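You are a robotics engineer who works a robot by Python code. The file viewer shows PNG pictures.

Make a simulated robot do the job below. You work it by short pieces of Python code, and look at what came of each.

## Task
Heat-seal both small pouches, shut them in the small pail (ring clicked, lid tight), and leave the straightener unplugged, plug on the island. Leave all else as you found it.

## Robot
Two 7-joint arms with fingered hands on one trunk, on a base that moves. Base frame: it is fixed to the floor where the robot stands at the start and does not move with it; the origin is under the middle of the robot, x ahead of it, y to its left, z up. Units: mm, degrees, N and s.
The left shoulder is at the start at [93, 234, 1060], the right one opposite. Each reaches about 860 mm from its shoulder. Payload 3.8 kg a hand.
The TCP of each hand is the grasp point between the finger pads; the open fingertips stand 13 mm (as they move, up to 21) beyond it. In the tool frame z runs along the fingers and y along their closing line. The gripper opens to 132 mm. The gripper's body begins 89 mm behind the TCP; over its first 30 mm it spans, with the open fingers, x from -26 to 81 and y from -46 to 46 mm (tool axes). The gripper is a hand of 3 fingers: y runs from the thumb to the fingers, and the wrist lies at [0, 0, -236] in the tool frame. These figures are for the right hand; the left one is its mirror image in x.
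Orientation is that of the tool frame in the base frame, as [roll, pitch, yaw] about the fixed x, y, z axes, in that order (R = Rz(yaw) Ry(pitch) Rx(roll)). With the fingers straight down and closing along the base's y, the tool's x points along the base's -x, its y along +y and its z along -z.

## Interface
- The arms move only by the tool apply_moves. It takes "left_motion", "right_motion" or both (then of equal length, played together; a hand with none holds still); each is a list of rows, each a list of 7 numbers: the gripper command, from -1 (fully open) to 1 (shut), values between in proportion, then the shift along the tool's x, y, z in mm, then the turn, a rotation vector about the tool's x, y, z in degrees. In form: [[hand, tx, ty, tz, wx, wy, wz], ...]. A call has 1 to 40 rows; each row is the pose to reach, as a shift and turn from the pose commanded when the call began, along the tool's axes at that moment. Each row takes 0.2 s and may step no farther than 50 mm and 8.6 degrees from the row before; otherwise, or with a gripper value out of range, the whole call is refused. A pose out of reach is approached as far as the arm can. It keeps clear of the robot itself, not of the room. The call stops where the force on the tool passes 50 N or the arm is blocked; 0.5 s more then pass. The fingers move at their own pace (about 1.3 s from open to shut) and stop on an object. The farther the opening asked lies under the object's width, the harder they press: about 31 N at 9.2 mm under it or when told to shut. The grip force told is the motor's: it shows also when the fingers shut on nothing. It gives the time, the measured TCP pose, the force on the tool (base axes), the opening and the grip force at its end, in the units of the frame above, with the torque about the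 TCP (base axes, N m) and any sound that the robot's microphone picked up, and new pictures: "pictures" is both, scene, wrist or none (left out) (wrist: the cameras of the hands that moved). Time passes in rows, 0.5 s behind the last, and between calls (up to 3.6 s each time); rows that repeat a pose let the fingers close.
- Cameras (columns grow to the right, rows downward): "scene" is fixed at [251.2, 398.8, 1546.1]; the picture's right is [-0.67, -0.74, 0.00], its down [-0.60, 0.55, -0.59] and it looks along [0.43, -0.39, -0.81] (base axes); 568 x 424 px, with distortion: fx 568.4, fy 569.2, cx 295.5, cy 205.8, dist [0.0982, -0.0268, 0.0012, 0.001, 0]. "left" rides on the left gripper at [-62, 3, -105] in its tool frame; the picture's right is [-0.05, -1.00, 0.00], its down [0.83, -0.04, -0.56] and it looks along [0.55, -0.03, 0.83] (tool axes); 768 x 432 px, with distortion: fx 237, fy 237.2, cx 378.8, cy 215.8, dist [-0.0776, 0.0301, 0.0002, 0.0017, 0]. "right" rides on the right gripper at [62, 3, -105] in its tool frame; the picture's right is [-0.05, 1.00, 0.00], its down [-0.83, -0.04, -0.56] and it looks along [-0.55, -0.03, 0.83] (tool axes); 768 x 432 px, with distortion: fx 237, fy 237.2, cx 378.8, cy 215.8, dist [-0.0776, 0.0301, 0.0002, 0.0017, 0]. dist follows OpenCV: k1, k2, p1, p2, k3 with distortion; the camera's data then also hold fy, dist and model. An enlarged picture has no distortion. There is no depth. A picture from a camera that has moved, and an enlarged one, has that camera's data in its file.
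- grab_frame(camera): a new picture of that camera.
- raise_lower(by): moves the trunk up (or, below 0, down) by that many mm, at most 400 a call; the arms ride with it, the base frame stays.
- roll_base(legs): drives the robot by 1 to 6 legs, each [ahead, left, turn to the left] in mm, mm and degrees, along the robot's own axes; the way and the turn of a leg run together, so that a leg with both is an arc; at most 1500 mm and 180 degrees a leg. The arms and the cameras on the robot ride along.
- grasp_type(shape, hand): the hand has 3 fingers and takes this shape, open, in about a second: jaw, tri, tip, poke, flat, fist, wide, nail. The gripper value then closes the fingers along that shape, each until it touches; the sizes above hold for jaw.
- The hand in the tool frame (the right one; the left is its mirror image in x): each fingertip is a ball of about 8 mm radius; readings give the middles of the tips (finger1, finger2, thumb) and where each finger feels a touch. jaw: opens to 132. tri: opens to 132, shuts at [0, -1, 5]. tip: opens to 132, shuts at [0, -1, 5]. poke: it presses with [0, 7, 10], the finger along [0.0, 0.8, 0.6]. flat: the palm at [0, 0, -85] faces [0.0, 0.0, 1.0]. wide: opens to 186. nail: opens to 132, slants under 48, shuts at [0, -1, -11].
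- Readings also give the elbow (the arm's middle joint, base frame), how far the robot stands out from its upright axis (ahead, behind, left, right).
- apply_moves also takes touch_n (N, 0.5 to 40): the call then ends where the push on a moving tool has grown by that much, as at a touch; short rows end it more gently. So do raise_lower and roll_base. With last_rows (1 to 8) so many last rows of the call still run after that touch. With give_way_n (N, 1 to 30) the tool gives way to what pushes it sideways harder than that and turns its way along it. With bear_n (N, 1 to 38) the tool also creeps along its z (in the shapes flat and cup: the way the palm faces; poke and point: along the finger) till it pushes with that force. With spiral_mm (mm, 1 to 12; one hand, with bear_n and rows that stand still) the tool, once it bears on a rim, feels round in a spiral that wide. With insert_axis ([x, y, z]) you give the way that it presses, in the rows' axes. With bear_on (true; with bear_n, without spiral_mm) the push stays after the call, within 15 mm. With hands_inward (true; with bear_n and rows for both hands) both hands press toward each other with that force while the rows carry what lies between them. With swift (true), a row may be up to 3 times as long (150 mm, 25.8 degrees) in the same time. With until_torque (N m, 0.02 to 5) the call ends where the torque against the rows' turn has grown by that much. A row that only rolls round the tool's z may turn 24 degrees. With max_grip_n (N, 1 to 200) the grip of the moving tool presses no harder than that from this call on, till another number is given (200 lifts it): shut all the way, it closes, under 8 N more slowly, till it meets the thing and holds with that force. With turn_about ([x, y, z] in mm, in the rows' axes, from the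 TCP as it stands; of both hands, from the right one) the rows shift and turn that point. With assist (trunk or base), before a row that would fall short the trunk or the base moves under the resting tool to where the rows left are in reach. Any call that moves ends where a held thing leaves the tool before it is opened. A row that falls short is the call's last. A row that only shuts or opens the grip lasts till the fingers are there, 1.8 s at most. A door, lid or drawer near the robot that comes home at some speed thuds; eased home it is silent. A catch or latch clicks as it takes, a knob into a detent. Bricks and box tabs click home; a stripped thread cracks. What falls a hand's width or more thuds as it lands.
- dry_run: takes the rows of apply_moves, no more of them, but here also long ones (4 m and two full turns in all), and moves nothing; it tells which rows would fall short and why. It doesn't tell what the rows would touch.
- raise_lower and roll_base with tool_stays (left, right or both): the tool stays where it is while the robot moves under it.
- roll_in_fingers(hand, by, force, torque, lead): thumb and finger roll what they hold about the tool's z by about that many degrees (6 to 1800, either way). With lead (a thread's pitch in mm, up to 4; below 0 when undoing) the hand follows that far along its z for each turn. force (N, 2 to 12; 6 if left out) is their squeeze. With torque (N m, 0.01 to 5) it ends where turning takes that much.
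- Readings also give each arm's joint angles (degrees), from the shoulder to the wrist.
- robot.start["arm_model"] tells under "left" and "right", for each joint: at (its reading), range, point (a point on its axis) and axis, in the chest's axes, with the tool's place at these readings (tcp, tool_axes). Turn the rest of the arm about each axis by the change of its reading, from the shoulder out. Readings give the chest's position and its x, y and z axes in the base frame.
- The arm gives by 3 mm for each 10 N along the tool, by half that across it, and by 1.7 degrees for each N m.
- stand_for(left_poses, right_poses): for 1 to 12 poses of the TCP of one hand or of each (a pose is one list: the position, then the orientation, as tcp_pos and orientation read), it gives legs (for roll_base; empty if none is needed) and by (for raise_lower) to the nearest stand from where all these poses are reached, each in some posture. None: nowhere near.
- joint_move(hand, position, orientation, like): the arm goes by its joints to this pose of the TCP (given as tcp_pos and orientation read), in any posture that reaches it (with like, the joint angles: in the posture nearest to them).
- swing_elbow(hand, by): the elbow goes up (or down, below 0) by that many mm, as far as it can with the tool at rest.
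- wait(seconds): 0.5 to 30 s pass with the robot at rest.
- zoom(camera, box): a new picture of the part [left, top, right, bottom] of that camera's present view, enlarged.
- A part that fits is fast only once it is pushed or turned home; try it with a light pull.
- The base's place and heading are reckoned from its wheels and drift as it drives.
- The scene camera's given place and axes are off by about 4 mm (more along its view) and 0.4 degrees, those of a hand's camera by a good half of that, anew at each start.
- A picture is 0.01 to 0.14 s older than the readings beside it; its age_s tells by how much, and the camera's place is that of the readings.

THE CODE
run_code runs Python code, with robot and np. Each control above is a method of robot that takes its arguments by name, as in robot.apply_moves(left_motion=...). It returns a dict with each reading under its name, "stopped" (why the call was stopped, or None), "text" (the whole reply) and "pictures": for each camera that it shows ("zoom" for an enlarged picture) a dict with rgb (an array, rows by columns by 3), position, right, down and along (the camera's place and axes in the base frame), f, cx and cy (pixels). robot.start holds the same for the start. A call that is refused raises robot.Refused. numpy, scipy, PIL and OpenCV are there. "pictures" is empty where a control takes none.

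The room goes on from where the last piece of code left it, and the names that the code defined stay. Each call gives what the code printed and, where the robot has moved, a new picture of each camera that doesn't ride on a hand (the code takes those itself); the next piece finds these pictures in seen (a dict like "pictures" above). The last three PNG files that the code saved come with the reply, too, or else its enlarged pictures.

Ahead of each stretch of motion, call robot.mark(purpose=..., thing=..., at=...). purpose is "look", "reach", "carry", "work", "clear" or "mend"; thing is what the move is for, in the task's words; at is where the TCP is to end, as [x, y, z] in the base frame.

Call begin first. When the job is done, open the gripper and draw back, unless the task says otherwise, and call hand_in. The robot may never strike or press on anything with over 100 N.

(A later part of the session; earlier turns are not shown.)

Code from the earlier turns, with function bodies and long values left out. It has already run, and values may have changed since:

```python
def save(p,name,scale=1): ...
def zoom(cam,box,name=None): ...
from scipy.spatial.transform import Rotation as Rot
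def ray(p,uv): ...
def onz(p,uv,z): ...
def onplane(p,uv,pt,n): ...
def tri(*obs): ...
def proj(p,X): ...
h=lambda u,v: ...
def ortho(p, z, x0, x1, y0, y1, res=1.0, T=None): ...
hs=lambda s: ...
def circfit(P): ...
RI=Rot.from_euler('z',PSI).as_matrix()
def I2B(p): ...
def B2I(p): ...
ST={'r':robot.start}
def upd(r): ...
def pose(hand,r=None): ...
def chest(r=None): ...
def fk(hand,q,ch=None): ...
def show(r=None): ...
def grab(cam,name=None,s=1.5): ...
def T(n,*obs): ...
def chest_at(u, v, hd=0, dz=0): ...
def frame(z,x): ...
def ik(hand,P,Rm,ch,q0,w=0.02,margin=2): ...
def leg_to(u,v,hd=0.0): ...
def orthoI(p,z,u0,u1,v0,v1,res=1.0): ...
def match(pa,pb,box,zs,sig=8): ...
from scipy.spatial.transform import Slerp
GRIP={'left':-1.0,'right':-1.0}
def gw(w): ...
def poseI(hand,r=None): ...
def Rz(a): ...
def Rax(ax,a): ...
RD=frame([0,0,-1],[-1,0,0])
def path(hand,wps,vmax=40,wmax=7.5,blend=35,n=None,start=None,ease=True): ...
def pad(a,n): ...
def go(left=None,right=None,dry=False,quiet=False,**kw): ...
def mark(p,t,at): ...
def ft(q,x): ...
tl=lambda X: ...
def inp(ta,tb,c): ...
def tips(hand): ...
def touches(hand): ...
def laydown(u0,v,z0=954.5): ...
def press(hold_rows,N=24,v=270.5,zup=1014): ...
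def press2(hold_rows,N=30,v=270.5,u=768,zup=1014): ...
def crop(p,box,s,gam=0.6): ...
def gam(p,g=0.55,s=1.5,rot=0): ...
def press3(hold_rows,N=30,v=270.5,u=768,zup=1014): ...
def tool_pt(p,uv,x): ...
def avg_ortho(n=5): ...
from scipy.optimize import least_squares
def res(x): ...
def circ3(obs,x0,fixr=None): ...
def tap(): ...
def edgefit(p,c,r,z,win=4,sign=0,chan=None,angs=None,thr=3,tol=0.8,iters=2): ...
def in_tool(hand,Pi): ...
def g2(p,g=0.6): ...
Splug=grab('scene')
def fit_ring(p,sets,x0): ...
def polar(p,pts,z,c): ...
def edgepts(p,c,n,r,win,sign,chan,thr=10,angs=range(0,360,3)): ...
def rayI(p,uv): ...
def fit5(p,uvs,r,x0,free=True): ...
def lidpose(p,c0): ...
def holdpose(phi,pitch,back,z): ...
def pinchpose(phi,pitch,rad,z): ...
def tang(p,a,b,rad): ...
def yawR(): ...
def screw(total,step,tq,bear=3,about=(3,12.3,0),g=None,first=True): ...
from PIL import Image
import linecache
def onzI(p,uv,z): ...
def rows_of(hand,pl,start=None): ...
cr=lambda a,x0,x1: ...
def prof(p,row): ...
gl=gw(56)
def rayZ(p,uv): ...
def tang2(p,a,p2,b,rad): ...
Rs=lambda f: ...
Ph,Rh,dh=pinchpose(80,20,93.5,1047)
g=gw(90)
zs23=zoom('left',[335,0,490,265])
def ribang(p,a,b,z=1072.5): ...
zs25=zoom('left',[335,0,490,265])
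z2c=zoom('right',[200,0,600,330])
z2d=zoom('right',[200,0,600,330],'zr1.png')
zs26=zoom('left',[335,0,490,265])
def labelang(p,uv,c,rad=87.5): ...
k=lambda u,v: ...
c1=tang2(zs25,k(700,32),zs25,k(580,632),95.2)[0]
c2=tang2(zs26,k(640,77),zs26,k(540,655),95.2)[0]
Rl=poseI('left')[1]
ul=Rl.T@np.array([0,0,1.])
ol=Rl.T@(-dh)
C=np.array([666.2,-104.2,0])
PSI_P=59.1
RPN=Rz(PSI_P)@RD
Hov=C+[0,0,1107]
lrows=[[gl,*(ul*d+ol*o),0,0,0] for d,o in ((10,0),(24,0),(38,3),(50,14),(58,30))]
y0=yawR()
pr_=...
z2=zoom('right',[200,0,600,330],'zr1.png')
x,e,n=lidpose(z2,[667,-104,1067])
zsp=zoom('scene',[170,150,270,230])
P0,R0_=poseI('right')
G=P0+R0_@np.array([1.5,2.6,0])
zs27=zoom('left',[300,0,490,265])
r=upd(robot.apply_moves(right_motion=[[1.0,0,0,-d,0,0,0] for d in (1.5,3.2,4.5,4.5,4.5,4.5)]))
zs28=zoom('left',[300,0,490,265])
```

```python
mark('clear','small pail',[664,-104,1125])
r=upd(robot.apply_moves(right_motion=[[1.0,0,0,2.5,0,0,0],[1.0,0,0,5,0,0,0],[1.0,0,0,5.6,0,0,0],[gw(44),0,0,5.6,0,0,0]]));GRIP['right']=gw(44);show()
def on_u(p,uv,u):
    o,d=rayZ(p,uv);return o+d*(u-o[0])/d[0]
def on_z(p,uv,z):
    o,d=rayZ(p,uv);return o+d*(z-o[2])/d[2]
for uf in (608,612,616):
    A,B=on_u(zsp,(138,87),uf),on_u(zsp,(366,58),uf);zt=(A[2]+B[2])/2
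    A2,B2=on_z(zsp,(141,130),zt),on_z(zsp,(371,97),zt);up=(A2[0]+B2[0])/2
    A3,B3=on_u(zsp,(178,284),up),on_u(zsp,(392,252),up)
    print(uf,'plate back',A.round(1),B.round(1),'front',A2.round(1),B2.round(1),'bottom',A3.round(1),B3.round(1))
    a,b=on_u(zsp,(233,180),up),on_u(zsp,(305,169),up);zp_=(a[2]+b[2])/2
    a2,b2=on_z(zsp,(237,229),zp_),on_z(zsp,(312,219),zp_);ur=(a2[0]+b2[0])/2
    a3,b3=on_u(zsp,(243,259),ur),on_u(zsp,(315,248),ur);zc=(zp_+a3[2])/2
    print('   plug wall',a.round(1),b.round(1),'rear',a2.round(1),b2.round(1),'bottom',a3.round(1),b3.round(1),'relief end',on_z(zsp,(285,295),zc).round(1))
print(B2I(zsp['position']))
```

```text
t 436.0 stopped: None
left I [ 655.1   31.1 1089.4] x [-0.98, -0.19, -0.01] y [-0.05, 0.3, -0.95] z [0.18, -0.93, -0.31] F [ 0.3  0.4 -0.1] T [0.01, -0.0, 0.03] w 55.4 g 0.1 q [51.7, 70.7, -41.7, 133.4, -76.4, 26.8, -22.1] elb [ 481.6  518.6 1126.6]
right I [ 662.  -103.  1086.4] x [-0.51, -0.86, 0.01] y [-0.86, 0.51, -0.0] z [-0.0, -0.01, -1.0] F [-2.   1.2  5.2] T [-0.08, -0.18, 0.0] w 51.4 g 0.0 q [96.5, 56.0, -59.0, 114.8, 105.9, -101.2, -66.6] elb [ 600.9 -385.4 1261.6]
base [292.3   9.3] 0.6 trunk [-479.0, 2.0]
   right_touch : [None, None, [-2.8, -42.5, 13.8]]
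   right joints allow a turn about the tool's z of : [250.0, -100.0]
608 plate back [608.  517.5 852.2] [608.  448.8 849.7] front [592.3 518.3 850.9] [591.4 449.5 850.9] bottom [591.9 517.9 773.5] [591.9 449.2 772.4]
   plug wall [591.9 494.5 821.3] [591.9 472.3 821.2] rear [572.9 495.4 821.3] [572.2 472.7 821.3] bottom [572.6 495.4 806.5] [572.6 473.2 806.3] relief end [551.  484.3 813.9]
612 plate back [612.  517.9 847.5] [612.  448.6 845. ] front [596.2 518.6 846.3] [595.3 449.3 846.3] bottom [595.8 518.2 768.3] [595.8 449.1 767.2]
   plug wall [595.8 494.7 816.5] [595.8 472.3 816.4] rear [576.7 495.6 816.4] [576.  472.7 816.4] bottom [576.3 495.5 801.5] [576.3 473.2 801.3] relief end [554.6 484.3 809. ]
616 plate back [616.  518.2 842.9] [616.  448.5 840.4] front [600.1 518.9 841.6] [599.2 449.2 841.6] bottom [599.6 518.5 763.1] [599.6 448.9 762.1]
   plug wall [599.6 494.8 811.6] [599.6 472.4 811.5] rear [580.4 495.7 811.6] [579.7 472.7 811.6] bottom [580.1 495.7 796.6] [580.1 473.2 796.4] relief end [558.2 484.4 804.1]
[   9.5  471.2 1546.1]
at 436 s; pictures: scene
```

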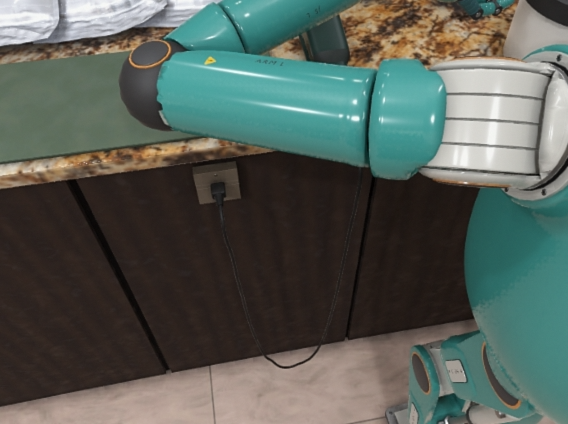

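```python
save(Splug,'sp.png',2)
sc=grab('scene','sn.png',2)
for nm,uv,z_ in [('mat front L',(0,326),918),('mat front',(425,273),918),('mat back L',(0,128),918),('mat back R',(531,73),918),('mat right',(550,160),918),('edge',(0,352),909.7),('edge',(400,305),909.7),('bag',(100,85),912),('bag',(200,76),912),('bag',(300,55),912),('bag',(450,45),912),('bag',(570,27),912)]:
    print(nm,B2I(onz(sc,h(*uv),z_)))
```

```text
mat front L [609.7 775.8 918. ]
mat front [603.9 478.6 918. ]
mat back L [824.7 793.9 918. ]
mat back R [816.8 362.5 918. ]
mat right [706.7 365.6 918. ]
edge [593.  777.6 909.7]
edge [583.5 500.4 909.7]
bag [874.3 721.6 912. ]
bag [872.2 640.2 912. ]
bag [885.9 555.5 912. ]
bag [875.8 425.4 912. ]
bag [880.5 316.3 912. ]
at 436 s; pictures: sp.png, sn.png
```

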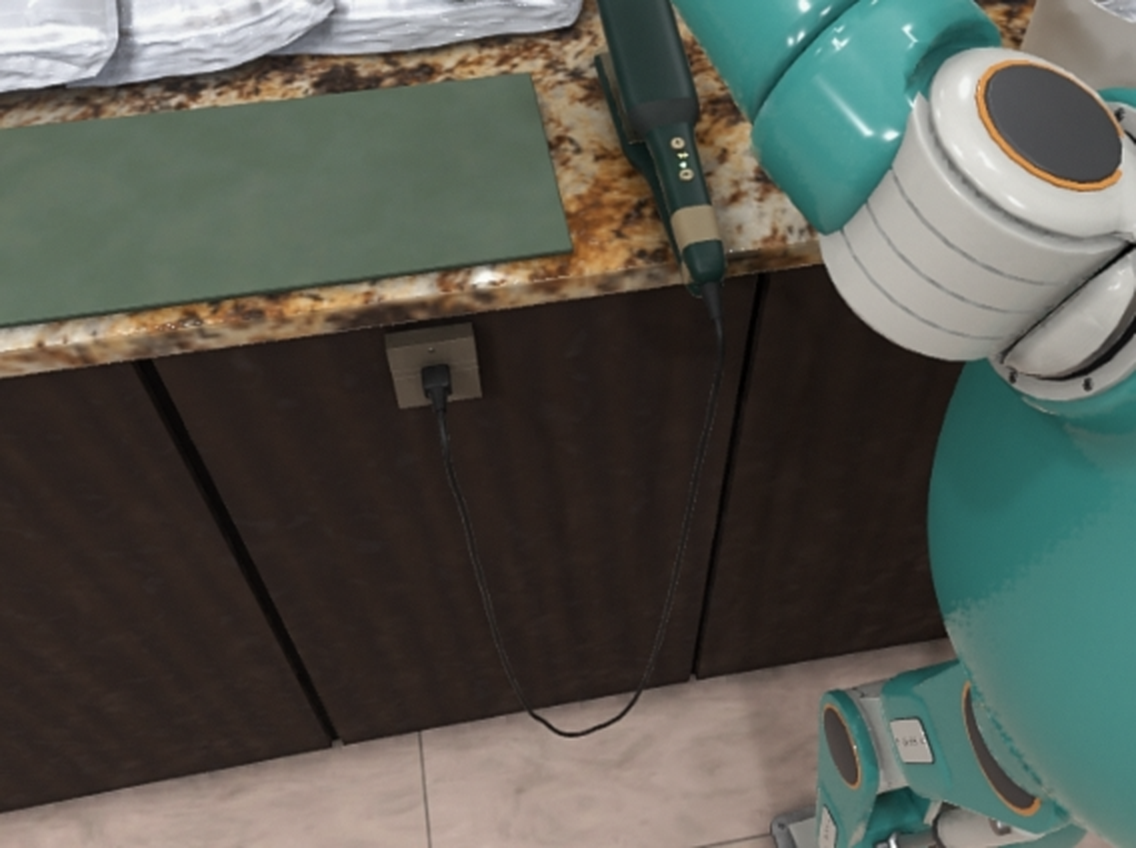

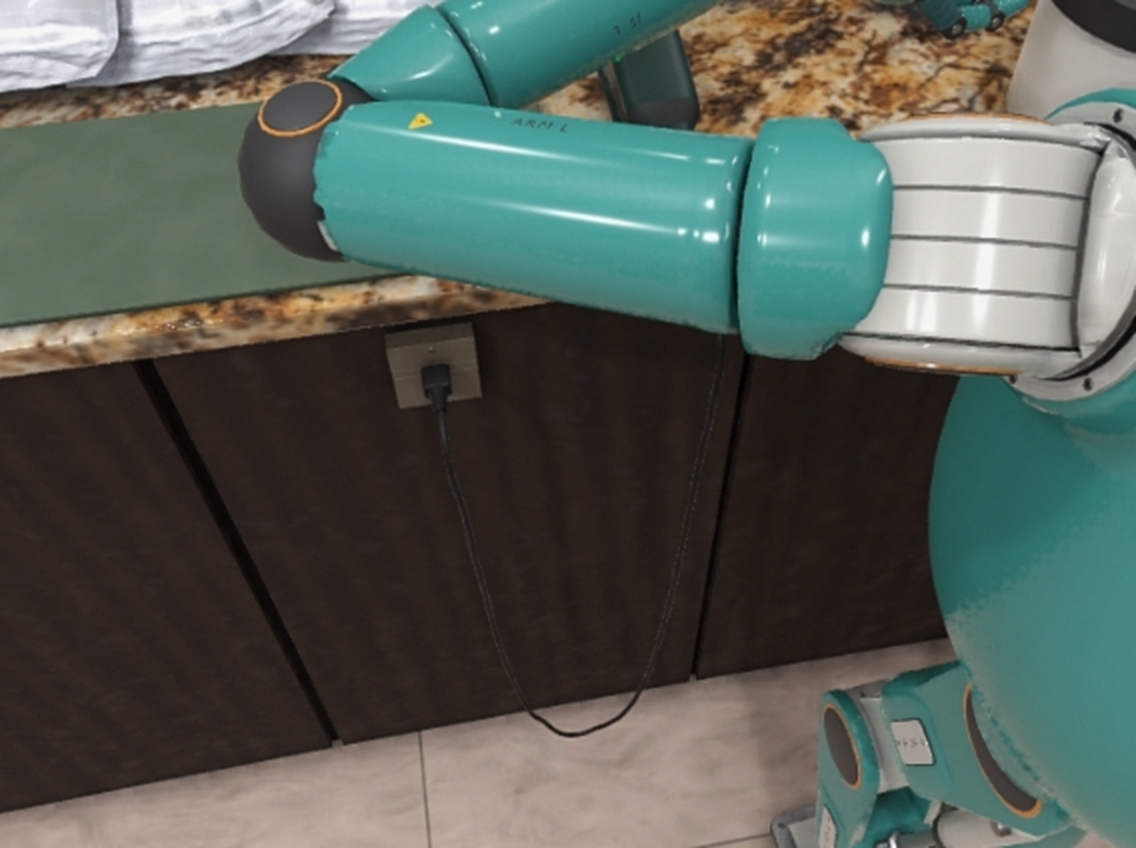

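```python
import re
ks=[k for k in linecache.cache if k.startswith('code')]
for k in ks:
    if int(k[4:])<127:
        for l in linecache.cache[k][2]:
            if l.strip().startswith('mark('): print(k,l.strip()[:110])
def plugR(p,yaw=-1.0): return Rz(yaw)@Rax([0,1,0],-(90-p))@RD
print(plugR(12).round(2))
PG=np.array([581,484,811.])
def pose6(P,Rm): return [*I2B(P).tolist(),*Rot.from_matrix(RI@Rm).as_euler('xyz',degrees=True).tolist()]
for p in (12,20):
    Rg=plugR(p)
    print(p,robot.stand_for(left_poses=[pose6(PG,Rg),pose6(PG-[90,0,0],Rg),pose6(np.array([490,484,990]),Rg),pose6(np.array([760,440,945]),plugR(p+15))]))
```

```text
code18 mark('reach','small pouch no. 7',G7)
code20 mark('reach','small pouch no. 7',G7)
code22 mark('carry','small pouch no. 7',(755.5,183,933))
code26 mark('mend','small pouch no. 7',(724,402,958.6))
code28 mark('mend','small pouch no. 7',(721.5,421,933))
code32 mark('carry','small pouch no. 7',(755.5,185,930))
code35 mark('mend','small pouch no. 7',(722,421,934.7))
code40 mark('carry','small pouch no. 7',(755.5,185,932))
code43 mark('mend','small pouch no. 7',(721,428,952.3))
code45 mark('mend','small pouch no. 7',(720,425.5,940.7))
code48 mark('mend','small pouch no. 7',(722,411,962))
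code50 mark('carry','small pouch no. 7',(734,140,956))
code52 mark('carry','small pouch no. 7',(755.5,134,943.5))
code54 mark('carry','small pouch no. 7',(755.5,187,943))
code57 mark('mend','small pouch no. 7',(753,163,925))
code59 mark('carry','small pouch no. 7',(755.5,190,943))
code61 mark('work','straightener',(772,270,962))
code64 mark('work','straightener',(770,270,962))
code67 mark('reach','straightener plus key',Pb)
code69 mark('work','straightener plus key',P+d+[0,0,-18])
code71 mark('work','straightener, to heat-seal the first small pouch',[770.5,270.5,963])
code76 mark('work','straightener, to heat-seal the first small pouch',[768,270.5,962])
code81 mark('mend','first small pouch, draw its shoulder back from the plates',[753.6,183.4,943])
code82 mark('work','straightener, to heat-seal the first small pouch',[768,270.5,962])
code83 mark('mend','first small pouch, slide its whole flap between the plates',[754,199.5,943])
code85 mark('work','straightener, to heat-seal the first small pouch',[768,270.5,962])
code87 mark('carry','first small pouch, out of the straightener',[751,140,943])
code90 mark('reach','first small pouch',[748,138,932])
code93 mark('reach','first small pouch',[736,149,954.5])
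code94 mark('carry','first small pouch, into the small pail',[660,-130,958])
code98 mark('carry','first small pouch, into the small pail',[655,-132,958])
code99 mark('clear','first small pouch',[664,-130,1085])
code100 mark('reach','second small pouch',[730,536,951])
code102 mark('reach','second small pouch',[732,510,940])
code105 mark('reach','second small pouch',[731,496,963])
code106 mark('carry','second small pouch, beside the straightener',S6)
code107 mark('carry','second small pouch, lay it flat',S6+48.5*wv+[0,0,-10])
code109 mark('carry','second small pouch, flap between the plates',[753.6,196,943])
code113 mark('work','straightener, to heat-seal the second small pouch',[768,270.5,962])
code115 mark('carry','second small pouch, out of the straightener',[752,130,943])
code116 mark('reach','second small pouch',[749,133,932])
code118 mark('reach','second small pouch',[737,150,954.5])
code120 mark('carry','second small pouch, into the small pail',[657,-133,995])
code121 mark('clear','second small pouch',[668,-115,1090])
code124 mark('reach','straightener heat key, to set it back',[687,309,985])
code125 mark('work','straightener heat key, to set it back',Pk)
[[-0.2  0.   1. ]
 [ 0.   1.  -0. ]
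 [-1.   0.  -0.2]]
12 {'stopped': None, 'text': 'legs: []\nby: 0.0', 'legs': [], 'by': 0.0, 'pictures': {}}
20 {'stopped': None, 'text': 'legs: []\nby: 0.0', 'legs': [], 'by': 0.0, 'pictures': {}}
at 436 s; pictures: scene
```

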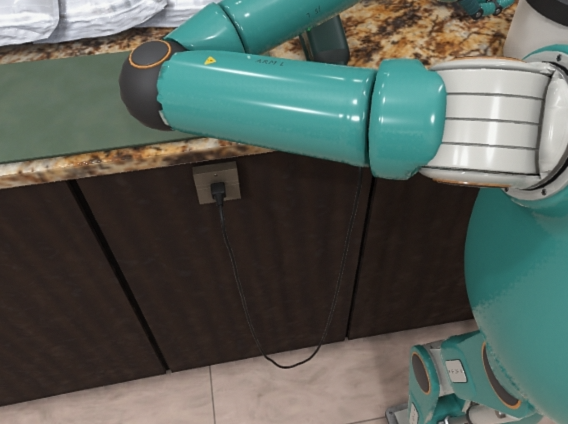

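```python
Rg=plugR(12);PRE=PG-85*Rg[:,2]
Pl,Rl=poseI('left');sl=Slerp([0,1],Rot.from_matrix([Rl,Rg]));Rs=lambda f:sl([f]).as_matrix()[0]
print(np.degrees(Rot.from_matrix(Rl.T@Rg).magnitude()))
pl=path('left',[((665,130,1110),Rs(0.1),None),((650,400,1110),Rs(0.42),None),((540,530,1020),Rs(0.75),None),((478,500,890),Rs(0.97),gw(62)),(PRE,Rg,gw(62))],vmax=40,wmax=7.5,blend=60)
q=np.array(ST['r']['left_joint angles'],float)
for p_,R_,g_ in pl[::2]+[pl[-1]]:
    q,e1,e2=ik('left',I2B(p_),RI@R_,None,q);_,_,pts,_=fk('left',q);pts=pts@RI
    print(p_.round(),R_[:,2].round(2),q.round(),round(e1,1),'elbow',pts[3].round(),'wrist',pts[5].round())
Pr,Rr=poseI('right')
pr_=path('right',[(Pr+[0,0,32],Rr,gw(50)),((600,-200,1150),Rz(35)@RD,gw(60))],vmax=14,blend=12)
r=go(left=pl,right=pr_,dry=True)
```

```text
96.56374729456819
[ 657.   46. 1092.] [ 0.2 -0.9 -0.3] [ 50.  73. -40. 134. -74.  27. -24.] 0.0 elbow [ 472.  528. 1135.] wrist [ 611.  265. 1168.]
[ 662.  113. 1105.] [ 0.3 -0.9 -0.4] [ 38.  83. -23. 133. -61.  33. -38.] 0.0 elbow [ 416.  556. 1158.] wrist [ 601.  323. 1193.]
[ 662.  189. 1110.] [ 0.3 -0.8 -0.4] [ 13.  84.   5. 131. -57.  43. -48.] 0.0 elbow [ 352.  571. 1151.] wrist [ 579.  385. 1211.]
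[ 658.  265. 1110.] [ 0.4 -0.8 -0.5] [ -3.  77.  28. 128. -61.  55. -54.] 0.0 elbow [ 302.  570. 1116.] wrist [ 553.  445. 1221.]
[ 653.  341. 1110.] [ 0.5 -0.7 -0.5] [-11.  71.  41. 124. -63.  65. -63.] 0.0 elbow [ 267.  564. 1093.] wrist [ 527.  502. 1228.]
[ 636.  409. 1098.] [ 0.6 -0.6 -0.5] [-18.  64.  51. 121. -66.  71. -74.] 0.0 elbow [ 229.  550. 1068.] wrist [ 487.  548. 1219.]
[ 597.  463. 1066.] [ 0.8 -0.5 -0.5] [-25.  51.  59. 124. -72.  72. -88.] 0.0 elbow [ 170.  512. 1028.] wrist [ 420.  569. 1182.]
[ 554.  509. 1028.] [ 0.8 -0.3 -0.4] [ -30.   37.   63.  125.  -76.   71. -106.] 0.0 elbow [125. 455. 989.] wrist [ 354.  583. 1132.]
[518. 519. 973.] [ 0.9 -0.2 -0.4] [ -31.   20.   62.  126.  -80.   67. -126.] 0.0 elbow [ 99. 372. 948.] wrist [ 301.  563. 1058.]
[487. 504. 906.] [ 1.  -0.1 -0.3] [ -31.    1.   59.  124.  -80.   65. -152.] 0.0 elbow [101. 272. 918.] wrist [259. 520. 968.]
[493. 489. 843.] [ 1.  -0.  -0.2] [ -27.   -7.   57.  117.  -80.   63. -169.] 0.0 elbow [126. 228. 902.] wrist [263. 494. 894.]
[498. 485. 829.] [ 1.  -0.  -0.2] [ -11.  -14.   74.  115.  -90.   79. -170.] 1.6 elbow [203. 198. 873.] wrist [267. 490. 881.]
22 rows; DRY: every row is in reach
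left fingertips at the last pose, as now bent (base frame): [[703.0, 186.0, 842.0], [699.0, 189.0, 819.0], [661.0, 127.0, 831.0]]
right fingertips at the last pose, as now bent (base frame): [[397.0, -454.0, 1144.0], [421.0, -453.0, 1144.0], [414.0, -519.0, 1144.0]]
at 436 s; pictures: scene
```

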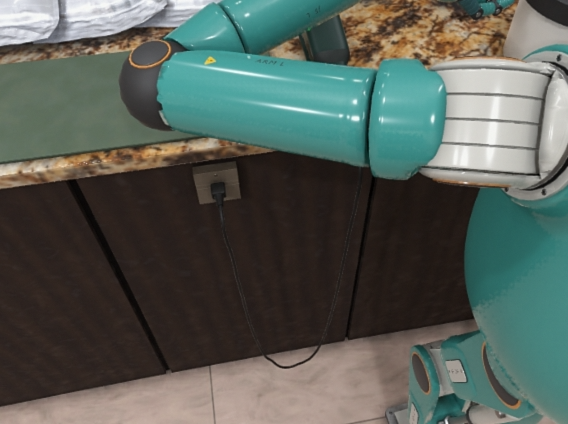

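```python
def sim(pl,shift,q=None,step=2):
    q=np.array(ST['r']['left_joint angles'],float) if q is None else q;shift=np.array(shift,float)
    for i,(p_,R_,g_) in enumerate(pl):
        q,e1,e2=ik('left',I2B(p_-shift),RI@R_,None,q)
        if i%step==0 or i==len(pl)-1:
            _,_,pts,_=fk('left',q);pts=pts@RI+shift
            print(p_.round(),R_[:,2].round(2),q.round(),round(e1,1),'elbow',pts[3].round(),'wrist',pts[5].round())
    return q
print([(j.get('range')) for j in robot.start['arm_model']['left']['joints']] if 'joints' in robot.start['arm_model']['left'] else robot.start['arm_model']['left'])
for sh in ([-150,260,0],[-100,330,0]):
    sh=np.array(sh,float);print('shift',sh)
    st=(Pl+sh,Rl)
    pl=path('left',[(Pl+sh+[-10,90,0],Rs(0.25),None),((480,484,980),Rs(0.75),None),((478,484,880),Rs(0.97),gw(62)),(PRE,Rg,gw(62))],vmax=40,wmax=7.5,blend=60,start=st)
    q=sim(pl,sh)
    pl2=path('left',[(PG,Rg,None),(PG-[60,0,0],Rg,None),((510,484,990),plugR(20),None),((760,440,990),plugR(30),None),((840,440,945),plugR(35),None)],vmax=60,start=(PRE,Rg))
    sim(pl2,sh,q)
```

```text
{'at': [114.29, 87.41, -53.33, 92.78, -75.02, 115.05, -52.3], 'range': [[-66.0, 170.0], [-23.0, 147.0], [-147.0, 147.0], [2.0, 144.0], [-164.0, 164.0], [-115.0, 115.0], [-172.0, 172.0]], 'point': [[20.0, 173.9, 0.0], [38.6, 234.4, 27.5], [68.4, 317.4, 67.3], [151.1, 495.8, 181.8], [201.5, 467.8, 263.2], [287.9, 355.8, 408.0], [314.3, 355.8, 359.7]], 'axis': [[0.0, -0.9553, -0.2955], [-0.4114, -0.2694, 0.8707], [-0.3085, -0.8578, -0.4111], [0.8421, -0.0453, -0.5373], [-0.4268, 0.553, -0.7156], [0.5361, 0.7919, 0.2923], [-0.4792, 0.0004, 0.8777]], 'slides': [False, False, False, False, False, False, False], 'tcp': [401.1, 355.8, 200.5], 'tool_axes': [[-0.8777, -0.0012, -0.4792], [-0.0009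, 1.0, -0.0009], [0.4792, -0.0004, -0.8777]]}
shift [-150.  260.    0.]
[ 504.  302. 1089.] [ 0.2 -0.9 -0.3] [ 52.  73. -42. 135. -80.  26. -19.] 0.0 elbow [ 325.  788. 1140.] wrist [ 454.  519. 1168.]
[ 499.  350. 1089.] [ 0.3 -0.8 -0.4] [ 43.  82. -29. 142. -91.  31. -13.] 0.0 elbow [ 279.  812. 1159.] wrist [ 417.  548. 1189.]
[ 493.  393. 1074.] [ 0.5 -0.7 -0.5] [ 24.  60.  -0. 142. -98.  62. -24.] 20.6 elbow [ 258.  783. 1034.] wrist [ 406.  575. 1191.]
[ 489.  425. 1043.] [ 0.6 -0.6 -0.5] [  13.   68.   -0.  142. -106.   52.  -32.] 44.1 elbow [ 210.  809. 1062.] wrist [ 396.  596. 1160.]
[ 484.  456. 1010.] [ 0.8 -0.4 -0.5] [  -2.   67.    0.  142. -125.   40.  -40.] 63.4 elbow [ 149.  810. 1050.] wrist [ 370.  614. 1098.]
[480. 480. 969.] [ 0.9 -0.2 -0.4] [ -18.   25.    0.  142. -147.   41.  -76.] 64.4 elbow [ 33. 648. 906.] wrist [310. 579. 996.]
[479. 484. 906.] [ 0.9 -0.1 -0.3] [ -34.  -21.   -1.  142. -143.   41. -135.] 14.8 elbow [-15. 387. 925.] wrist [258. 507. 955.]
[492. 485. 843.] [ 1.  -0.  -0.2] [ -34.  -15.   -5.  130. -139.   21. -143.] 0.0 elbow [-27. 416. 920.] wrist [262. 491. 894.]
[498. 485. 829.] [ 1.  -0.  -0.2] [ -32.  -13.   -5.  127. -138.   18. -144.] 0.0 elbow [-24. 427. 914.] wrist [267. 489. 878.]
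[521. 485. 824.] [ 1.  -0.  -0.2] [ -28.  -15.   -2.  124. -139.   19. -143.] 0.0 elbow [ -0. 421. 903.] wrist [290. 489. 873.]
[538. 484. 813.] [ 1.  -0.  -0.2] [ -24.  -15.   -1.  120. -140.   18. -143.] 0.0 elbow [ 17. 424. 894.] wrist [307. 488. 862.]
[515. 484. 913.] [ 1.  -0.  -0.3] [ -27.  -21.   -3.  142. -162.   41. -125.] 4.9 elbow [ 15. 390. 908.] wrist [289. 490. 972.]
[549. 477. 990.] [ 0.9 -0.  -0.4] [  -4.  -21.   10.  142. -162.   60. -122.] 46.4 elbow [114. 402. 876.] wrist [ 349.  518. 1020.]
[665. 457. 990.] [ 0.9 -0.  -0.4] [ 105.   63. -112.  131. -162.   73.   28.] 10.3 elbow [ 420.  694. 1280.] wrist [ 462.  448. 1115.]
[778. 440. 979.] [ 0.9 -0.  -0.5] [  96.   57. -102.  106. -157.   56.   14.] 0.0 elbow [ 443.  675. 1237.] wrist [ 576.  444. 1101.]
[840. 440. 945.] [ 0.8 -0.  -0.6] [  95.   48. -103.   86. -148.   44.    6.] 0.0 elbow [ 465.  638. 1217.] wrist [ 646.  443. 1081.]
shift [-100.  330.    0.]
[ 554.  372. 1089.] [ 0.2 -0.9 -0.3] [ 52.  73. -42. 135. -80.  26. -19.] 0.0 elbow [ 375.  858. 1140.] wrist [ 504.  589. 1168.]
[ 548.  420. 1089.] [ 0.3 -0.8 -0.4] [ 42.  81. -28. 142. -91.  32. -13.] 0.0 elbow [ 330.  881. 1154.] wrist [ 467.  617. 1189.]
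[ 536.  454. 1074.] [ 0.5 -0.7 -0.5] [  26.   55.   -0.  142. -100.   67.  -24.] 26.6 elbow [ 320.  837. 1016.] wrist [ 458.  638. 1192.]
[ 517.  465. 1043.] [ 0.6 -0.6 -0.5] [  19.   52.   -0.  142. -110.   68.  -35.] 64.2 elbow [293. 829. 989.] wrist [ 454.  643. 1158.]
[ 498.  475. 1010.] [ 0.8 -0.4 -0.5] [  -0.   33.   -0.  142. -129.   61.  -62.] 100.6 elbow [188. 758. 906.] wrist [ 418.  642. 1058.]
[482. 483. 969.] [ 0.9 -0.2 -0.4] [ -46.  -21.  -20.  142. -145.   35. -133.] 78.7 elbow [ -5. 439. 964.] wrist [285. 512. 958.]
[479. 484. 906.] [ 0.9 -0.1 -0.3] [ -55.  -21.  -25.  142. -142.   24. -148.] 15.0 elbow [ -32.  427. 1000.] wrist [254. 500. 954.]
[492. 485. 843.] [ 1.  -0.  -0.2] [ -47.  -14.  -22.  130. -140.    8. -150.] 0.0 elbow [-28. 472. 966.] wrist [262. 491. 894.]
[498. 485. 829.] [ 1.  -0.  -0.2] [ -44.  -12.  -22.  127. -139.    5. -150.] 0.0 elbow [-22. 483. 955.] wrist [267. 489. 878.]
[521. 485. 824.] [ 1.  -0.  -0.2] [ -41.  -16.  -19.  124. -140.    8. -150.] 0.0 elbow [ -0. 470. 943.] wrist [290. 489. 873.]
[538. 484. 813.] [ 1.  -0.  -0.2] [ -37.  -17.  -17.  121. -140.    8. -150.] 0.0 elbow [ 17. 468. 931.] wrist [307. 488. 862.]
[515. 484. 913.] [ 1.  -0.  -0.3] [ -48.  -21.  -25.  142. -162.   24. -134.] 10.0 elbow [-11. 434. 972.] wrist [281. 496. 963.]
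[549. 477. 990.] [ 0.9 -0.  -0.4] [ -35.  -21.  -18.  142. -162.   31. -130.] 57.2 elbow [ 33. 448. 931.] wrist [322. 511. 975.]
[665. 457. 990.] [ 0.9 -0.  -0.4] [   5.  -21.    9.  137. -162.   68. -119.] 53.2 elbow [210. 470. 875.] wrist [ 442.  568. 1036.]
[778. 440. 979.] [ 0.9 -0.  -0.5] [  90.   49.  -91.  113. -157.   73.   12.] 0.0 elbow [ 510.  719. 1199.] wrist [ 576.  444. 1101.]
[840. 440. 945.] [ 0.8 -0.  -0.6] [  89.   44.  -91.   95. -152.   61.    6.] 0.0 elbow [ 521.  694. 1184.] wrist [ 646.  443. 1081.]
at 436 s; pictures: none, as the robot has not moved
```

```python
pl=path('left',[((665,130,1110),Rs(0.1),None),((650,400,1110),Rs(0.42),None),((540,530,1020),Rs(0.75),None),((478,500,890),Rs(0.97),gw(62)),(PRE,Rg,gw(62))],vmax=40,wmax=7.5,blend=60)
rest=[(PG,Rg,0.),(PG-[55,0,0],Rg,0.),(np.array([515,490,900.]),plugR(15),0.),(np.array([525,495,985.]),plugR(20),0.),(np.array([640,480,990.]),plugR(26),0.),(np.array([760,460,980.]),plugR(30),0.),(np.array([840,445,940.]),plugR(32),0.),(np.array([820,445,1020.]),plugR(40),0.)]
r=go(left=pl+rest,dry=True)
for sh in ([0,0,0],[-120,40,0]):
    sh=np.array(sh,float);print('shift',sh)
    plx=path('left',[(np.array([665,130,1110])+sh,Rs(0.1),None),(np.array([650,400,1110])+sh*.6,Rs(0.42),None),((540,530,1020),Rs(0.75),None),((478,500,890),Rs(0.97),gw(62)),(PRE,Rg,gw(62))],vmax=40,wmax=7.5,blend=60,start=(Pl+sh,Rl))
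    q=sim(plx,sh,step=5)
    sim(path('left',[(a,b,None) for a,b,_ in rest],vmax=30,start=(PRE,Rg)),sh,q,step=3)
```

```text
30 rows; DRY: left hand would fall short: row 24 (row 24: the arm would meet the robot's body; short by 10.0 mm and 0.0 degrees; another posture of the arm reaches the last pose; with assist the robot looks for a place from which the rows are in reach)
left fingertips at the last pose, as now bent (base frame): [[962.0, -17.0, 1028.0], [948.0, -9.0, 1010.0], [916.0, -75.0, 1019.0]]
shift [0. 0. 0.]
[ 657.   46. 1092.] [ 0.2 -0.9 -0.3] [ 50.  73. -40. 134. -74.  27. -24.] 0.0 elbow [ 472.  528. 1135.] wrist [ 611.  265. 1168.]
[ 660.  227. 1110.] [ 0.4 -0.8 -0.5] [  0.  85.  18. 130. -55.  46. -54.] 0.0 elbow [ 321.  575. 1154.] wrist [ 566.  415. 1217.]
[ 636.  409. 1098.] [ 0.6 -0.6 -0.5] [-21.  65.  51. 121. -65.  68. -75.] 0.0 elbow [ 222.  553. 1081.] wrist [ 487.  548. 1219.]
[ 535.  520. 1003.] [ 0.9 -0.2 -0.4] [ -32.   30.   62.  125.  -77.   67. -116.] 0.0 elbow [102. 420. 977.] wrist [ 326.  577. 1098.]
[493. 489. 843.] [ 1.  -0.  -0.2] [ -28.   -6.   55.  116.  -79.   62. -169.] 0.0 elbow [120. 232. 906.] wrist [263. 494. 894.]
[498. 485. 829.] [ 1.  -0.  -0.2] [ -11.  -14.   74.  115.  -90.   79. -170.] 1.6 elbow [203. 198. 873.] wrist [267. 490. 881.]
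[510. 485. 826.] [ 1.  -0.  -0.2] [ -12.  -14.   70.  115.  -90.   76. -170.] 1.3 elbow [198. 201. 874.] wrist [279. 489. 878.]
[565. 484. 812.] [ 1.  -0.  -0.2] [ -13.   -9.   58.  111.  -92.   64. -170.] 0.0 elbow [197. 222. 871.] wrist [334. 488. 861.]
[521. 487. 855.] [ 1.  -0.  -0.2] [ -20.   -9.   61.  120.  -90.   67. -163.] 0.0 elbow [162. 222. 885.] wrist [291. 491. 911.]
[520. 493. 944.] [ 0.9 -0.  -0.3] [ -22.   -0.   64.  135.  -94.   70. -139.] 0.0 elbow [141. 271. 893.] wrist [ 295.  496. 1015.]
[572. 489. 987.] [ 0.9 -0.  -0.4] [ -16.   12.   61.  140. -107.   74. -117.] 0.0 elbow [175. 342. 891.] wrist [ 354.  493. 1078.]
[661. 476. 988.] [ 0.9 -0.  -0.5] [  -3.   20.   48.  136. -125.   79. -105.] 0.0 elbow [260. 384. 885.] wrist [ 450.  480. 1094.]
[748. 462. 980.] [ 0.9 -0.  -0.5] [  10.   23.   37.  126. -138.   80. -101.] 0.0 elbow [339. 393. 889.] wrist [ 543.  465. 1096.]
[825. 448. 951.] [ 0.8 -0.  -0.5] [  19.   23.   28.  113. -147.   75. -102.] 0.0 elbow [394. 382. 896.] wrist [ 624.  451. 1075.]
[ 823.  445. 1008.] [ 0.8 -0.  -0.6] [  28.   30.   28.  114. -146.   93.  -95.] 0.0 elbow [444. 411. 933.] wrist [ 639.  448. 1157.]
[ 820.  445. 1020.] [ 0.8 -0.  -0.6] [  30.   31.   28.  115. -146.   96.  -94.] 0.0 elbow [451. 416. 941.] wrist [ 639.  448. 1172.]
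shift [-120.   40.    0.]
[ 537.   86. 1092.] [ 0.2 -0.9 -0.3] [ 50.  73. -40. 134. -74.  27. -24.] 0.0 elbow [ 352.  568. 1135.] wrist [ 491.  305. 1168.]
[ 558.  266. 1110.] [ 0.4 -0.8 -0.5] [  6.  87.  12. 127. -54.  43. -56.] 0.0 elbow [ 214.  614. 1168.] wrist [ 462.  454. 1217.]
[ 570.  443. 1091.] [ 0.7 -0.6 -0.5] [-16.  73.  40. 118. -68.  58. -75.] 0.0 elbow [ 135.  606. 1106.] wrist [ 414.  573. 1211.]
[518. 519. 973.] [ 0.9 -0.2 -0.4] [ -31.   42.   38.  128.  -96.   38. -104.] 0.0 elbow [  12.  512. 1003.] wrist [ 302.  563. 1058.]
[498. 485. 829.] [ 1.  -0.  -0.2] [ -30.   15.   21.  117.  -86.   22. -159.] 0.0 elbow [ -7. 376. 922.] wrist [267. 489. 878.]
[510. 485. 826.] [ 1.  -0.  -0.2] [ -28.   16.   20.  116.  -88.   21. -157.] 0.0 elbow [  3. 382. 918.] wrist [278. 489. 875.]
[565. 484. 812.] [ 1.  -0.  -0.2] [ -19.   17.   18.  109.  -98.   20. -150.] 0.0 elbow [ 53. 393. 896.] wrist [334. 488. 861.]
[521. 487. 855.] [ 1.  -0.  -0.2] [ -26.   15.   24.  121. -106.   27. -138.] 0.0 elbow [ 12. 382. 912.] wrist [291. 491. 911.]
[520. 493. 944.] [ 0.9 -0.  -0.3] [ -22.   18.   35.  135. -122.   46. -111.] 0.0 elbow [ 31. 404. 910.] wrist [ 295.  496. 1015.]
[572. 489. 987.] [ 0.9 -0.  -0.4] [  -9.   27.   35.  136. -132.   62.  -94.] 0.0 elbow [112. 455. 906.] wrist [ 354.  493. 1078.]
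[661. 476. 988.] [ 0.9 -0.  -0.5] [   8.   32.   25.  125. -142.   69.  -89.] 0.0 elbow [214. 472. 911.] wrist [ 450.  480. 1094.]
[748. 462. 980.] [ 0.9 -0.  -0.5] [  23.   32.   17.  110. -148.   69.  -88.] 0.0 elbow [297. 461. 927.] wrist [ 543.  465. 1096.]
[825. 448. 951.] [ 0.8 -0.  -0.5] [  34.   30.   11.   91. -152.   63.  -91.] 0.0 elbow [355. 438. 944.] wrist [ 624.  451. 1075.]
[ 823.  445. 1008.] [ 0.8 -0.  -0.6] [  42.   35.   10.   92. -150.   79.  -88.] 0.0 elbow [394. 450. 985.] wrist [ 639.  448. 1157.]
[ 820.  445. 1020.] [ 0.8 -0.  -0.6] [  44.   35.   10.   92. -150.   82.  -87.] 0.0 elbow [399. 452. 993.] wrist [ 639.  448. 1172.]
at 436 s; pictures: scene
```

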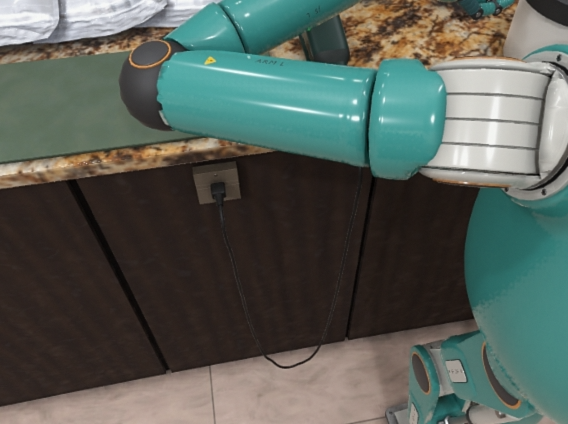

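```python
Pr,Rr=poseI('right')
mark('clear','small pail',[650,-125,1150])
pr_=path('right',[(Pr+[0,0,34],Rr,gw(50)),((650,-125,1150),Rz(45)@RD,gw(60))],vmax=18,blend=12)
r=go(right=pr_,quiet=True);print(r['stopped'],r.get('heard'),poseI('right')[0])
mark('reach','straightener plug',PRE)
r=upd(robot.roll_base(legs=[leg_to(162,50,0)]));show()
Pl,Rl=poseI('left');sl=Slerp([0,1],Rot.from_matrix([Rl,Rg]));Rs=lambda f:sl([f]).as_matrix()[0]
MID=np.array([492,492,905.])
pl=path('left',[(Pl+[10,100,15],Rs(0.1),None),((560,420,1100),Rs(0.45),None),((520,510,1010),Rs(0.78),None),(MID,Rs(0.97),gw(62))],vmax=42,wmax=7.5,blend=60)
q=sim(pl,[0,0,0],step=3)
r=go(left=pl+[(PRE,Rg,0.)]+rest,dry=True)
```

```text
None None [ 650.3 -126.6 1149.8]
t 439.9 stopped: None
left I [ 526.7   69.  1089.3] x [-0.98, -0.18, -0.01] y [-0.05, 0.3, -0.95] z [0.17, -0.94, -0.31] F [ 0.6 -0.2  0.1] T [-0.01, 0.03, 0.0] w 55.4 g 0.0 q [52.0, 70.9, -41.6, 133.6, -76.5, 26.7, -21.8] elb [ 358.6  558.4 1128.2]
right I [ 522.   -89.4 1148.7] x [-0.71, -0.7, -0.0] y [-0.7, 0.71, 0.0] z [0.0, 0.0, -1.0] F [ 0.6 -0.8  0.5] T [0.03, 0.05, 0.01] w 59.8 g 0.1 q [105.5, 62.7, -59.9, 113.5, 115.5, -102.8, -55.8] elb [ 440.1 -364.9 1302. ]
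base [162.4  50.7] -0.2 trunk [-478.0, 3.0]
[ 528.   85. 1092.] [ 0.2 -0.9 -0.3] [ 50.  74. -39. 134. -73.  28. -25.] 0.0 elbow [ 345.  568. 1135.] wrist [ 484.  305. 1167.]
[ 540.  201. 1103.] [ 0.3 -0.8 -0.4] [ 22.  88.  -8. 132. -54.  35. -49.] 0.0 elbow [ 248.  607. 1175.] wrist [ 465.  403. 1201.]
[ 551.  326. 1102.] [ 0.5 -0.7 -0.5] [ -8.  81.  29. 126. -61.  51. -60.] 0.0 elbow [ 171.  612. 1137.] wrist [ 434.  494. 1218.]
[ 552.  433. 1083.] [ 0.7 -0.5 -0.5] [-19.  70.  43. 122. -72.  57. -74.] 0.0 elbow [ 115.  600. 1096.] wrist [ 391.  559. 1203.]
[ 525.  495. 1020.] [ 0.9 -0.3 -0.4] [-29.  52.  43. 129. -91.  46. -90.] 0.0 elbow [  35.  550. 1036.] wrist [ 322.  562. 1120.]
[496. 495. 921.] [ 1.  -0.1 -0.3] [ -35.   30.   27.  130. -108.   24. -115.] 0.0 elbow [-24. 454. 974.] wrist [269. 512. 984.]
[492. 492. 905.] [ 1.  -0.  -0.2] [ -36.   29.   23.  128. -107.   19. -121.] 0.0 elbow [-31. 444. 972.] wrist [263. 503. 961.]
26 rows; DRY: every row is in reach
left fingertips at the last pose, as now bent (base frame): [[961.0, -18.0, 1029.0], [948.0, -10.0, 1010.0], [915.0, -75.0, 1020.0]]
at 440 s; pictures: scene
```

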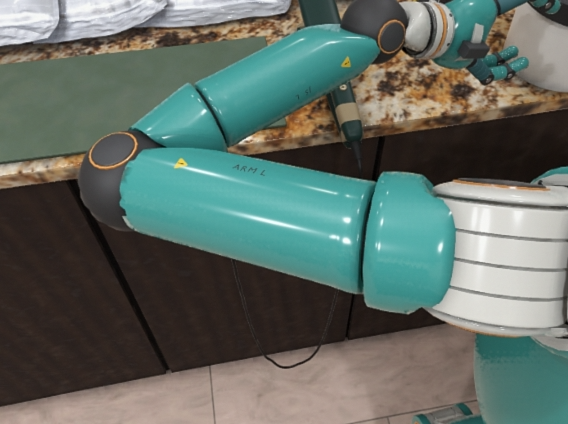

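```python
r=go(left=pl)
pA=grab('left');zA_=zoom('left',[290,130,470,300]);Image.fromarray(np.vstack([g2(pA,0.6),g2(zA_,0.5)])).save('cmp.png')
```

```text
t 444.6 stopped: None
left I [493.5 492.4 905.8] x [-0.24, -0.02, -0.97] y [0.04, 1.0, -0.04] z [0.97, -0.05, -0.24] F [0.1 0.2 1.5] T [0.04, -0.0, -0.02] w 61.2 g 0.0 q [-36.4, 32.0, 22.2, 128.7, -110.0, 16.2, -116.2] elb [-30.1 460.4 987.2]
right I [ 519.8  -89.3 1148.8] x [-0.71, -0.7, -0.01] y [-0.7, 0.71, 0.0] z [0.0, 0.0, -1.0] F [ 0.1 -0.3  0.4] T [0.03, 0.02, 0.03] w 59.8 g 0.1 q [105.8, 62.8, -59.7, 113.5, 115.6, -102.9, -55.7] elb [ 439.6 -365.7 1304.2]
base [162.3  50.8] -0.2 trunk [-478.0, 3.0]
   left joints allow a turn about the tool's z of : [110.0, -260.0]
at 445 s; pictures: scene, cmp.png
```

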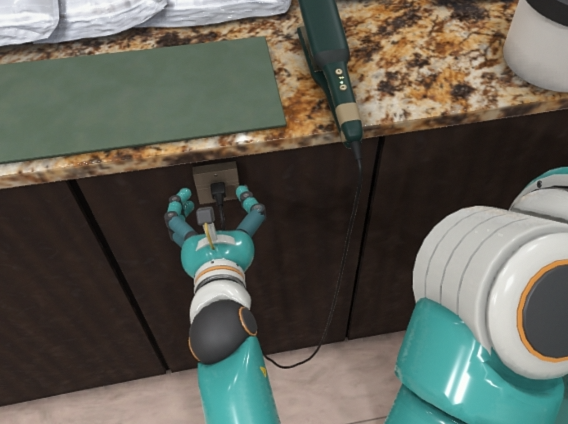

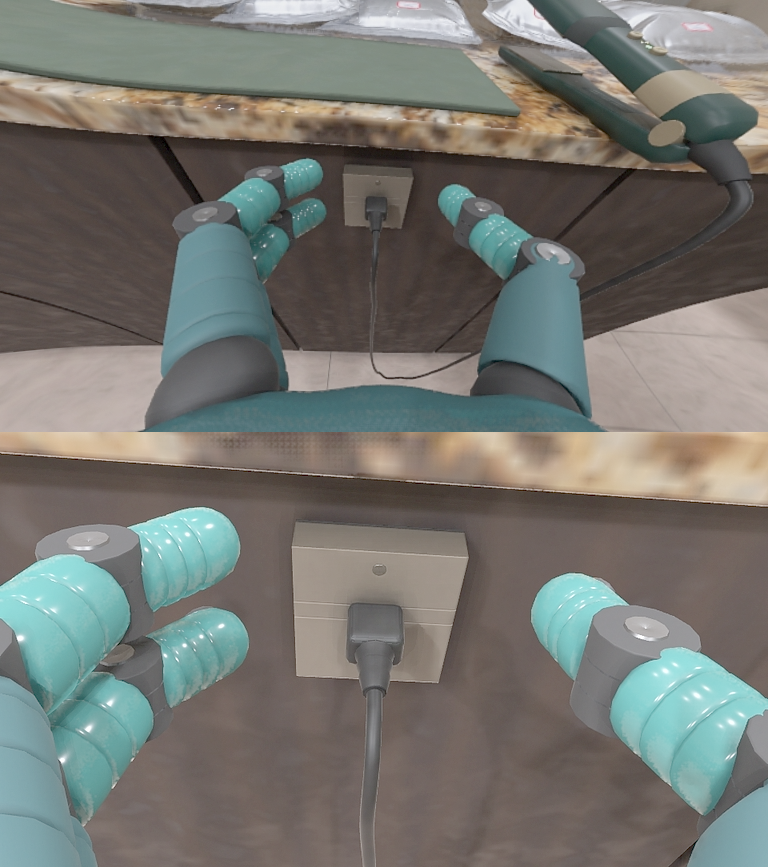

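```python
cA=[(292,114),(468,125),(296,244),(439,251)]
def plate(x):
    c=np.array(x[:3]);yw=np.radians(x[3]);e=np.array([-np.sin(yw),np.cos(yw),0])
    return np.array([c+e*sv*x[4]/2+[0,0,sz*x[5]/2] for sv,sz in ((1,1),(-1,1),(1,-1),(-1,-1))])
s=least_squares(lambda x:np.r_[(proj(zA_,plate(x)@RI.T)-np.array(cA)).ravel(),(x[4]-69.2)*3],[595,484,808,-1,69,78]);print(s.x.round(1),s.fun.round(1))
pc=s.x[:3];print('plug top',on_u(zA_,(350,171),pc[0]).round(1),on_u(zA_,(402,174),pc[0]).round(1))
PRE=np.array([pc[0]-14,pc[1],pc[2]+3])-70*Rg[:,2];print(PRE)
pl=path('left',[(PRE+[-8,0,20],Rg,gw(58)),(PRE,Rg,gw(54))],vmax=25,blend=12)
r=go(left=pl)
zB_=zoom('left',[290,60,470,260]);Image.fromarray(g2(zB_,0.5)).resize((1536,870),Image.BICUBIC).save('cmp.png')
```

```text
[590.3 483.9 809.2  -1.3  69.2  78.1] [-0.1  0.   0.7  0.1  0.2 -0.  -0.9 -0.2 -0. ]
plug top [590.3 494.8 820.3] [590.3 472.6 819.8]
[507.8 485.1 826.7]
t 445.9 stopped: None
left I [507.1 483.9 827.9] x [-0.21, 0.0, -0.98] y [0.02, 1.0, 0.0] z [0.98, -0.02, -0.21] F [-0.2  0.1 -0.1] T [-0.02, -0.0, 0.0] w 53.9 g 0.0 q [-32.6, 39.8, 3.8, 115.7, -106.8, -6.1, -124.5] elb [ -3.3 493.7 986.3]
right I [ 519.7  -89.5 1148.9] x [-0.71, -0.7, -0.01] y [-0.7, 0.71, 0.0] z [0.0, 0.0, -1.0] F [-0.3 -0.2 -0.1] T [0.01, -0.01, 0.02] w 59.8 g 0.0 q [105.8, 62.8, -59.7, 113.5, 115.6, -102.9, -55.7] elb [ 439.6 -365.7 1304.2]
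base [162.2  50.7] -0.2 trunk [-478.0, 3.0]
   left joints allow a turn about the tool's z of : [100.0, -300.0]
at 446 s; pictures: scene, cmp.png
```

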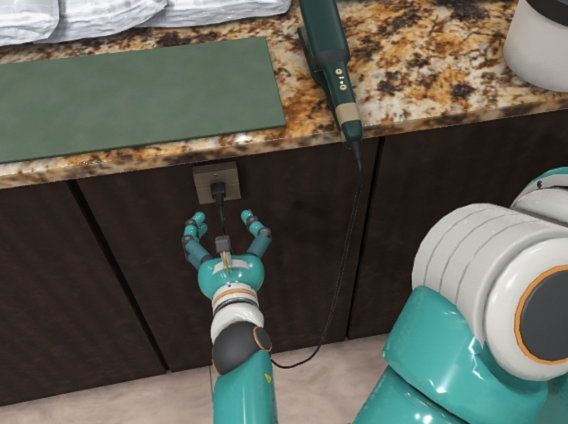

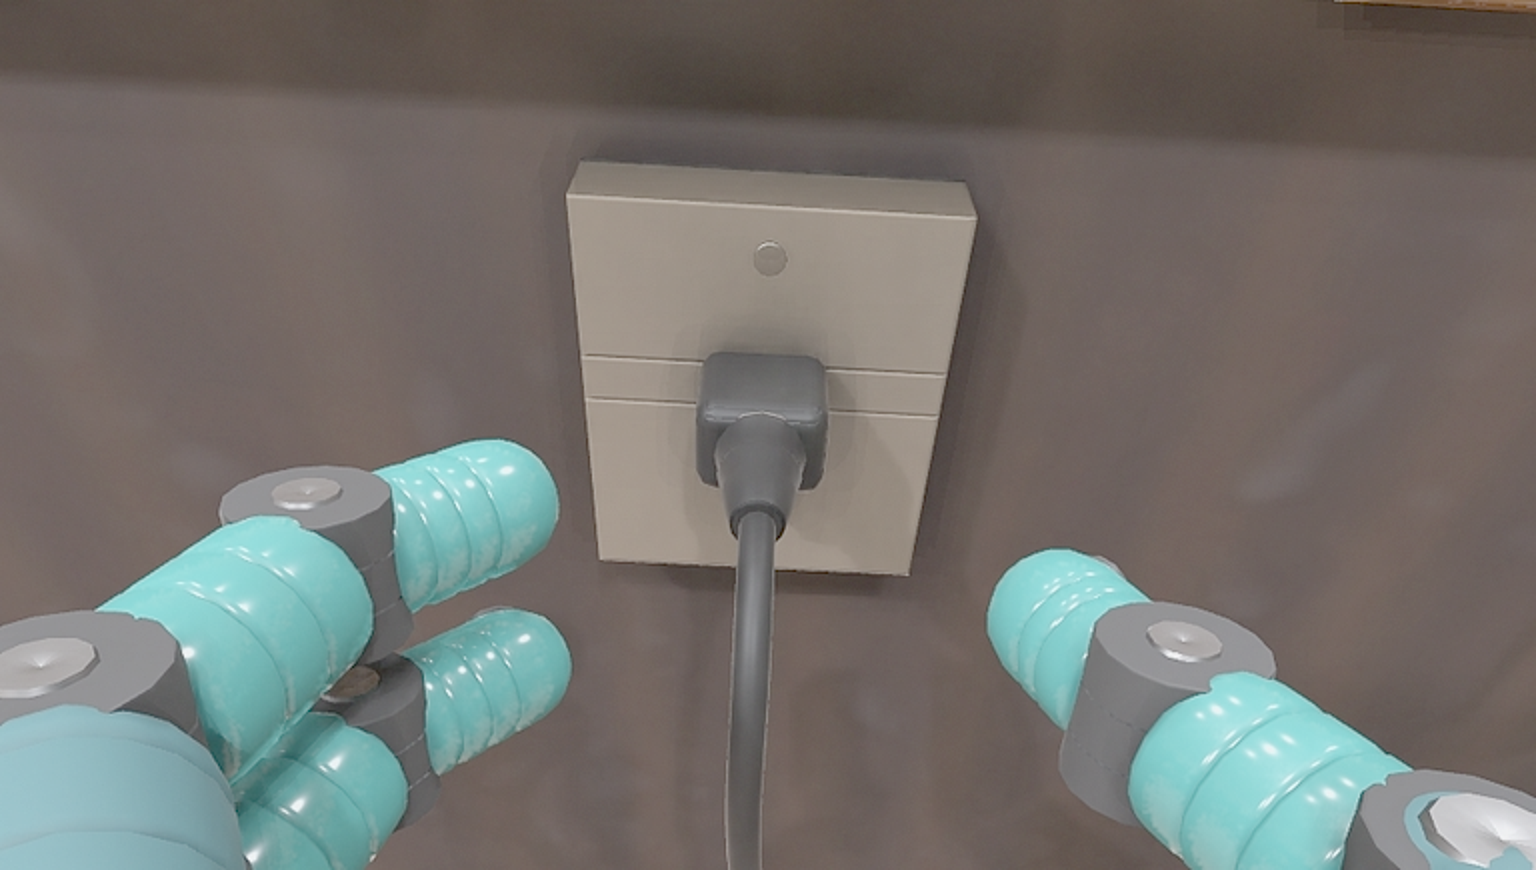

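```python
cB=[h(567,195),h(976,216),h(599,560),h(910,575)]
s=least_squares(lambda x:np.r_[(proj(zA_,plate(x)@RI.T)-np.array(cA)).ravel(),(proj(zB_,plate(x)@RI.T)-np.array(cB)).ravel()],[590,484,808,-1,69,78]);print(s.x.round(1),s.fun.round(1))
s1=least_squares(lambda x:np.r_[(proj(zB_,plate(x)@RI.T)-np.array(cB)).ravel(),(x[4]-s.x[4])*3],s.x);print(s1.x.round(1))
def tri2(a,b):
    (o1,d1),(o2,d2)=rayZ(zA_,a),rayZ(zB_,b);t=np.linalg.lstsq(np.c_[d1,-d2],o2-o1,rcond=None)[0];return ((o1+t[0]*d1+o2+t[1]*d2)/2).round(1)
print('screw',tri2((379,137),h(770,258)),'rear top mid',tri2((376,205),h(762,416)),'relief end',tri2((374,257),h(756,525)))
up=s.x[0]
a,b=on_u(zB_,h(708,353),up-1),on_u(zB_,h(822,358),up-1);print(a.round(1),b.round(1));zt=(a[2]+b[2])/2
a2,b2=on_z(zB_,h(698,416),zt-1),on_z(zB_,h(828,422),zt-1);print(a2.round(1),b2.round(1));ur=(a2[0]+b2[0])/2
print(on_u(zB_,h(702,483),ur).round(1),on_u(zB_,h(818,488),ur).round(1))
```

```text
[592.2 483.  807.5  -1.1  69.8  78.6] [ 1.9  0.1  2.3 -0.2  1.8 -0.4  0.5 -0.9 -1.8 -0.5 -0.6  0.9 -1.4  0.3
 -2.3  0.4]
[592.6 482.4 807.4  -0.7  69.8  78.6]
screw [592.5 483.2 837.8] rear top mid [573.2 483.5 818. ] relief end [553.  484.2 809.3]
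[591.2 493.2 820.2] [591.2 471.8 820.2]
[570.5 494.2 819.2] [570.3 471.6 819.2]
[570.4 493.5 805.5] [570.4 472.1 805.4]
at 446 s; pictures: none, as the robot has not moved
```

```python
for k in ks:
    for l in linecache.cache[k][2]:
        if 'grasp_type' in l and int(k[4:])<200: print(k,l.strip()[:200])
print([k for k in robot.start.keys()])
print(ST['r']['left_fingertips'])
```

```text
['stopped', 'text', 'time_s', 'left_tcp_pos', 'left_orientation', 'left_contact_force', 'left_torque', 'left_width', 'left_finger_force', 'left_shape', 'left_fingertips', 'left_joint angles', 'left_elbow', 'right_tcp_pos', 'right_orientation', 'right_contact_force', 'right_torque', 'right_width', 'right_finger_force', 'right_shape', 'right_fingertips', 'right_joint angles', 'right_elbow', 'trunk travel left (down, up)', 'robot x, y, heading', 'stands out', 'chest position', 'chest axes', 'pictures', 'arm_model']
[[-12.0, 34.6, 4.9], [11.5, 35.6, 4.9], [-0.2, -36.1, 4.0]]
at 446 s; pictures: none, as the robot has not moved
```

```python
r=upd(robot.grasp_type(shape='tip',hand='left'));GRIP['left']=-1.0
print(r['left_fingertips'],r['left_width'],poseI('left')[0],r['left_shape'])
pC=grab('left');Image.fromarray(g2(pC,0.6)).resize((1536,864),Image.BICUBIC).save('cmp.png')
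```

```text
[[-11.9, 73.6, 6.4], [11.8, 72.8, 6.1], [-0.2, -76.0, 4.2]] 132.1 [507.  484.  828.2] tip
at 447 s; pictures: scene, cmp.png
```

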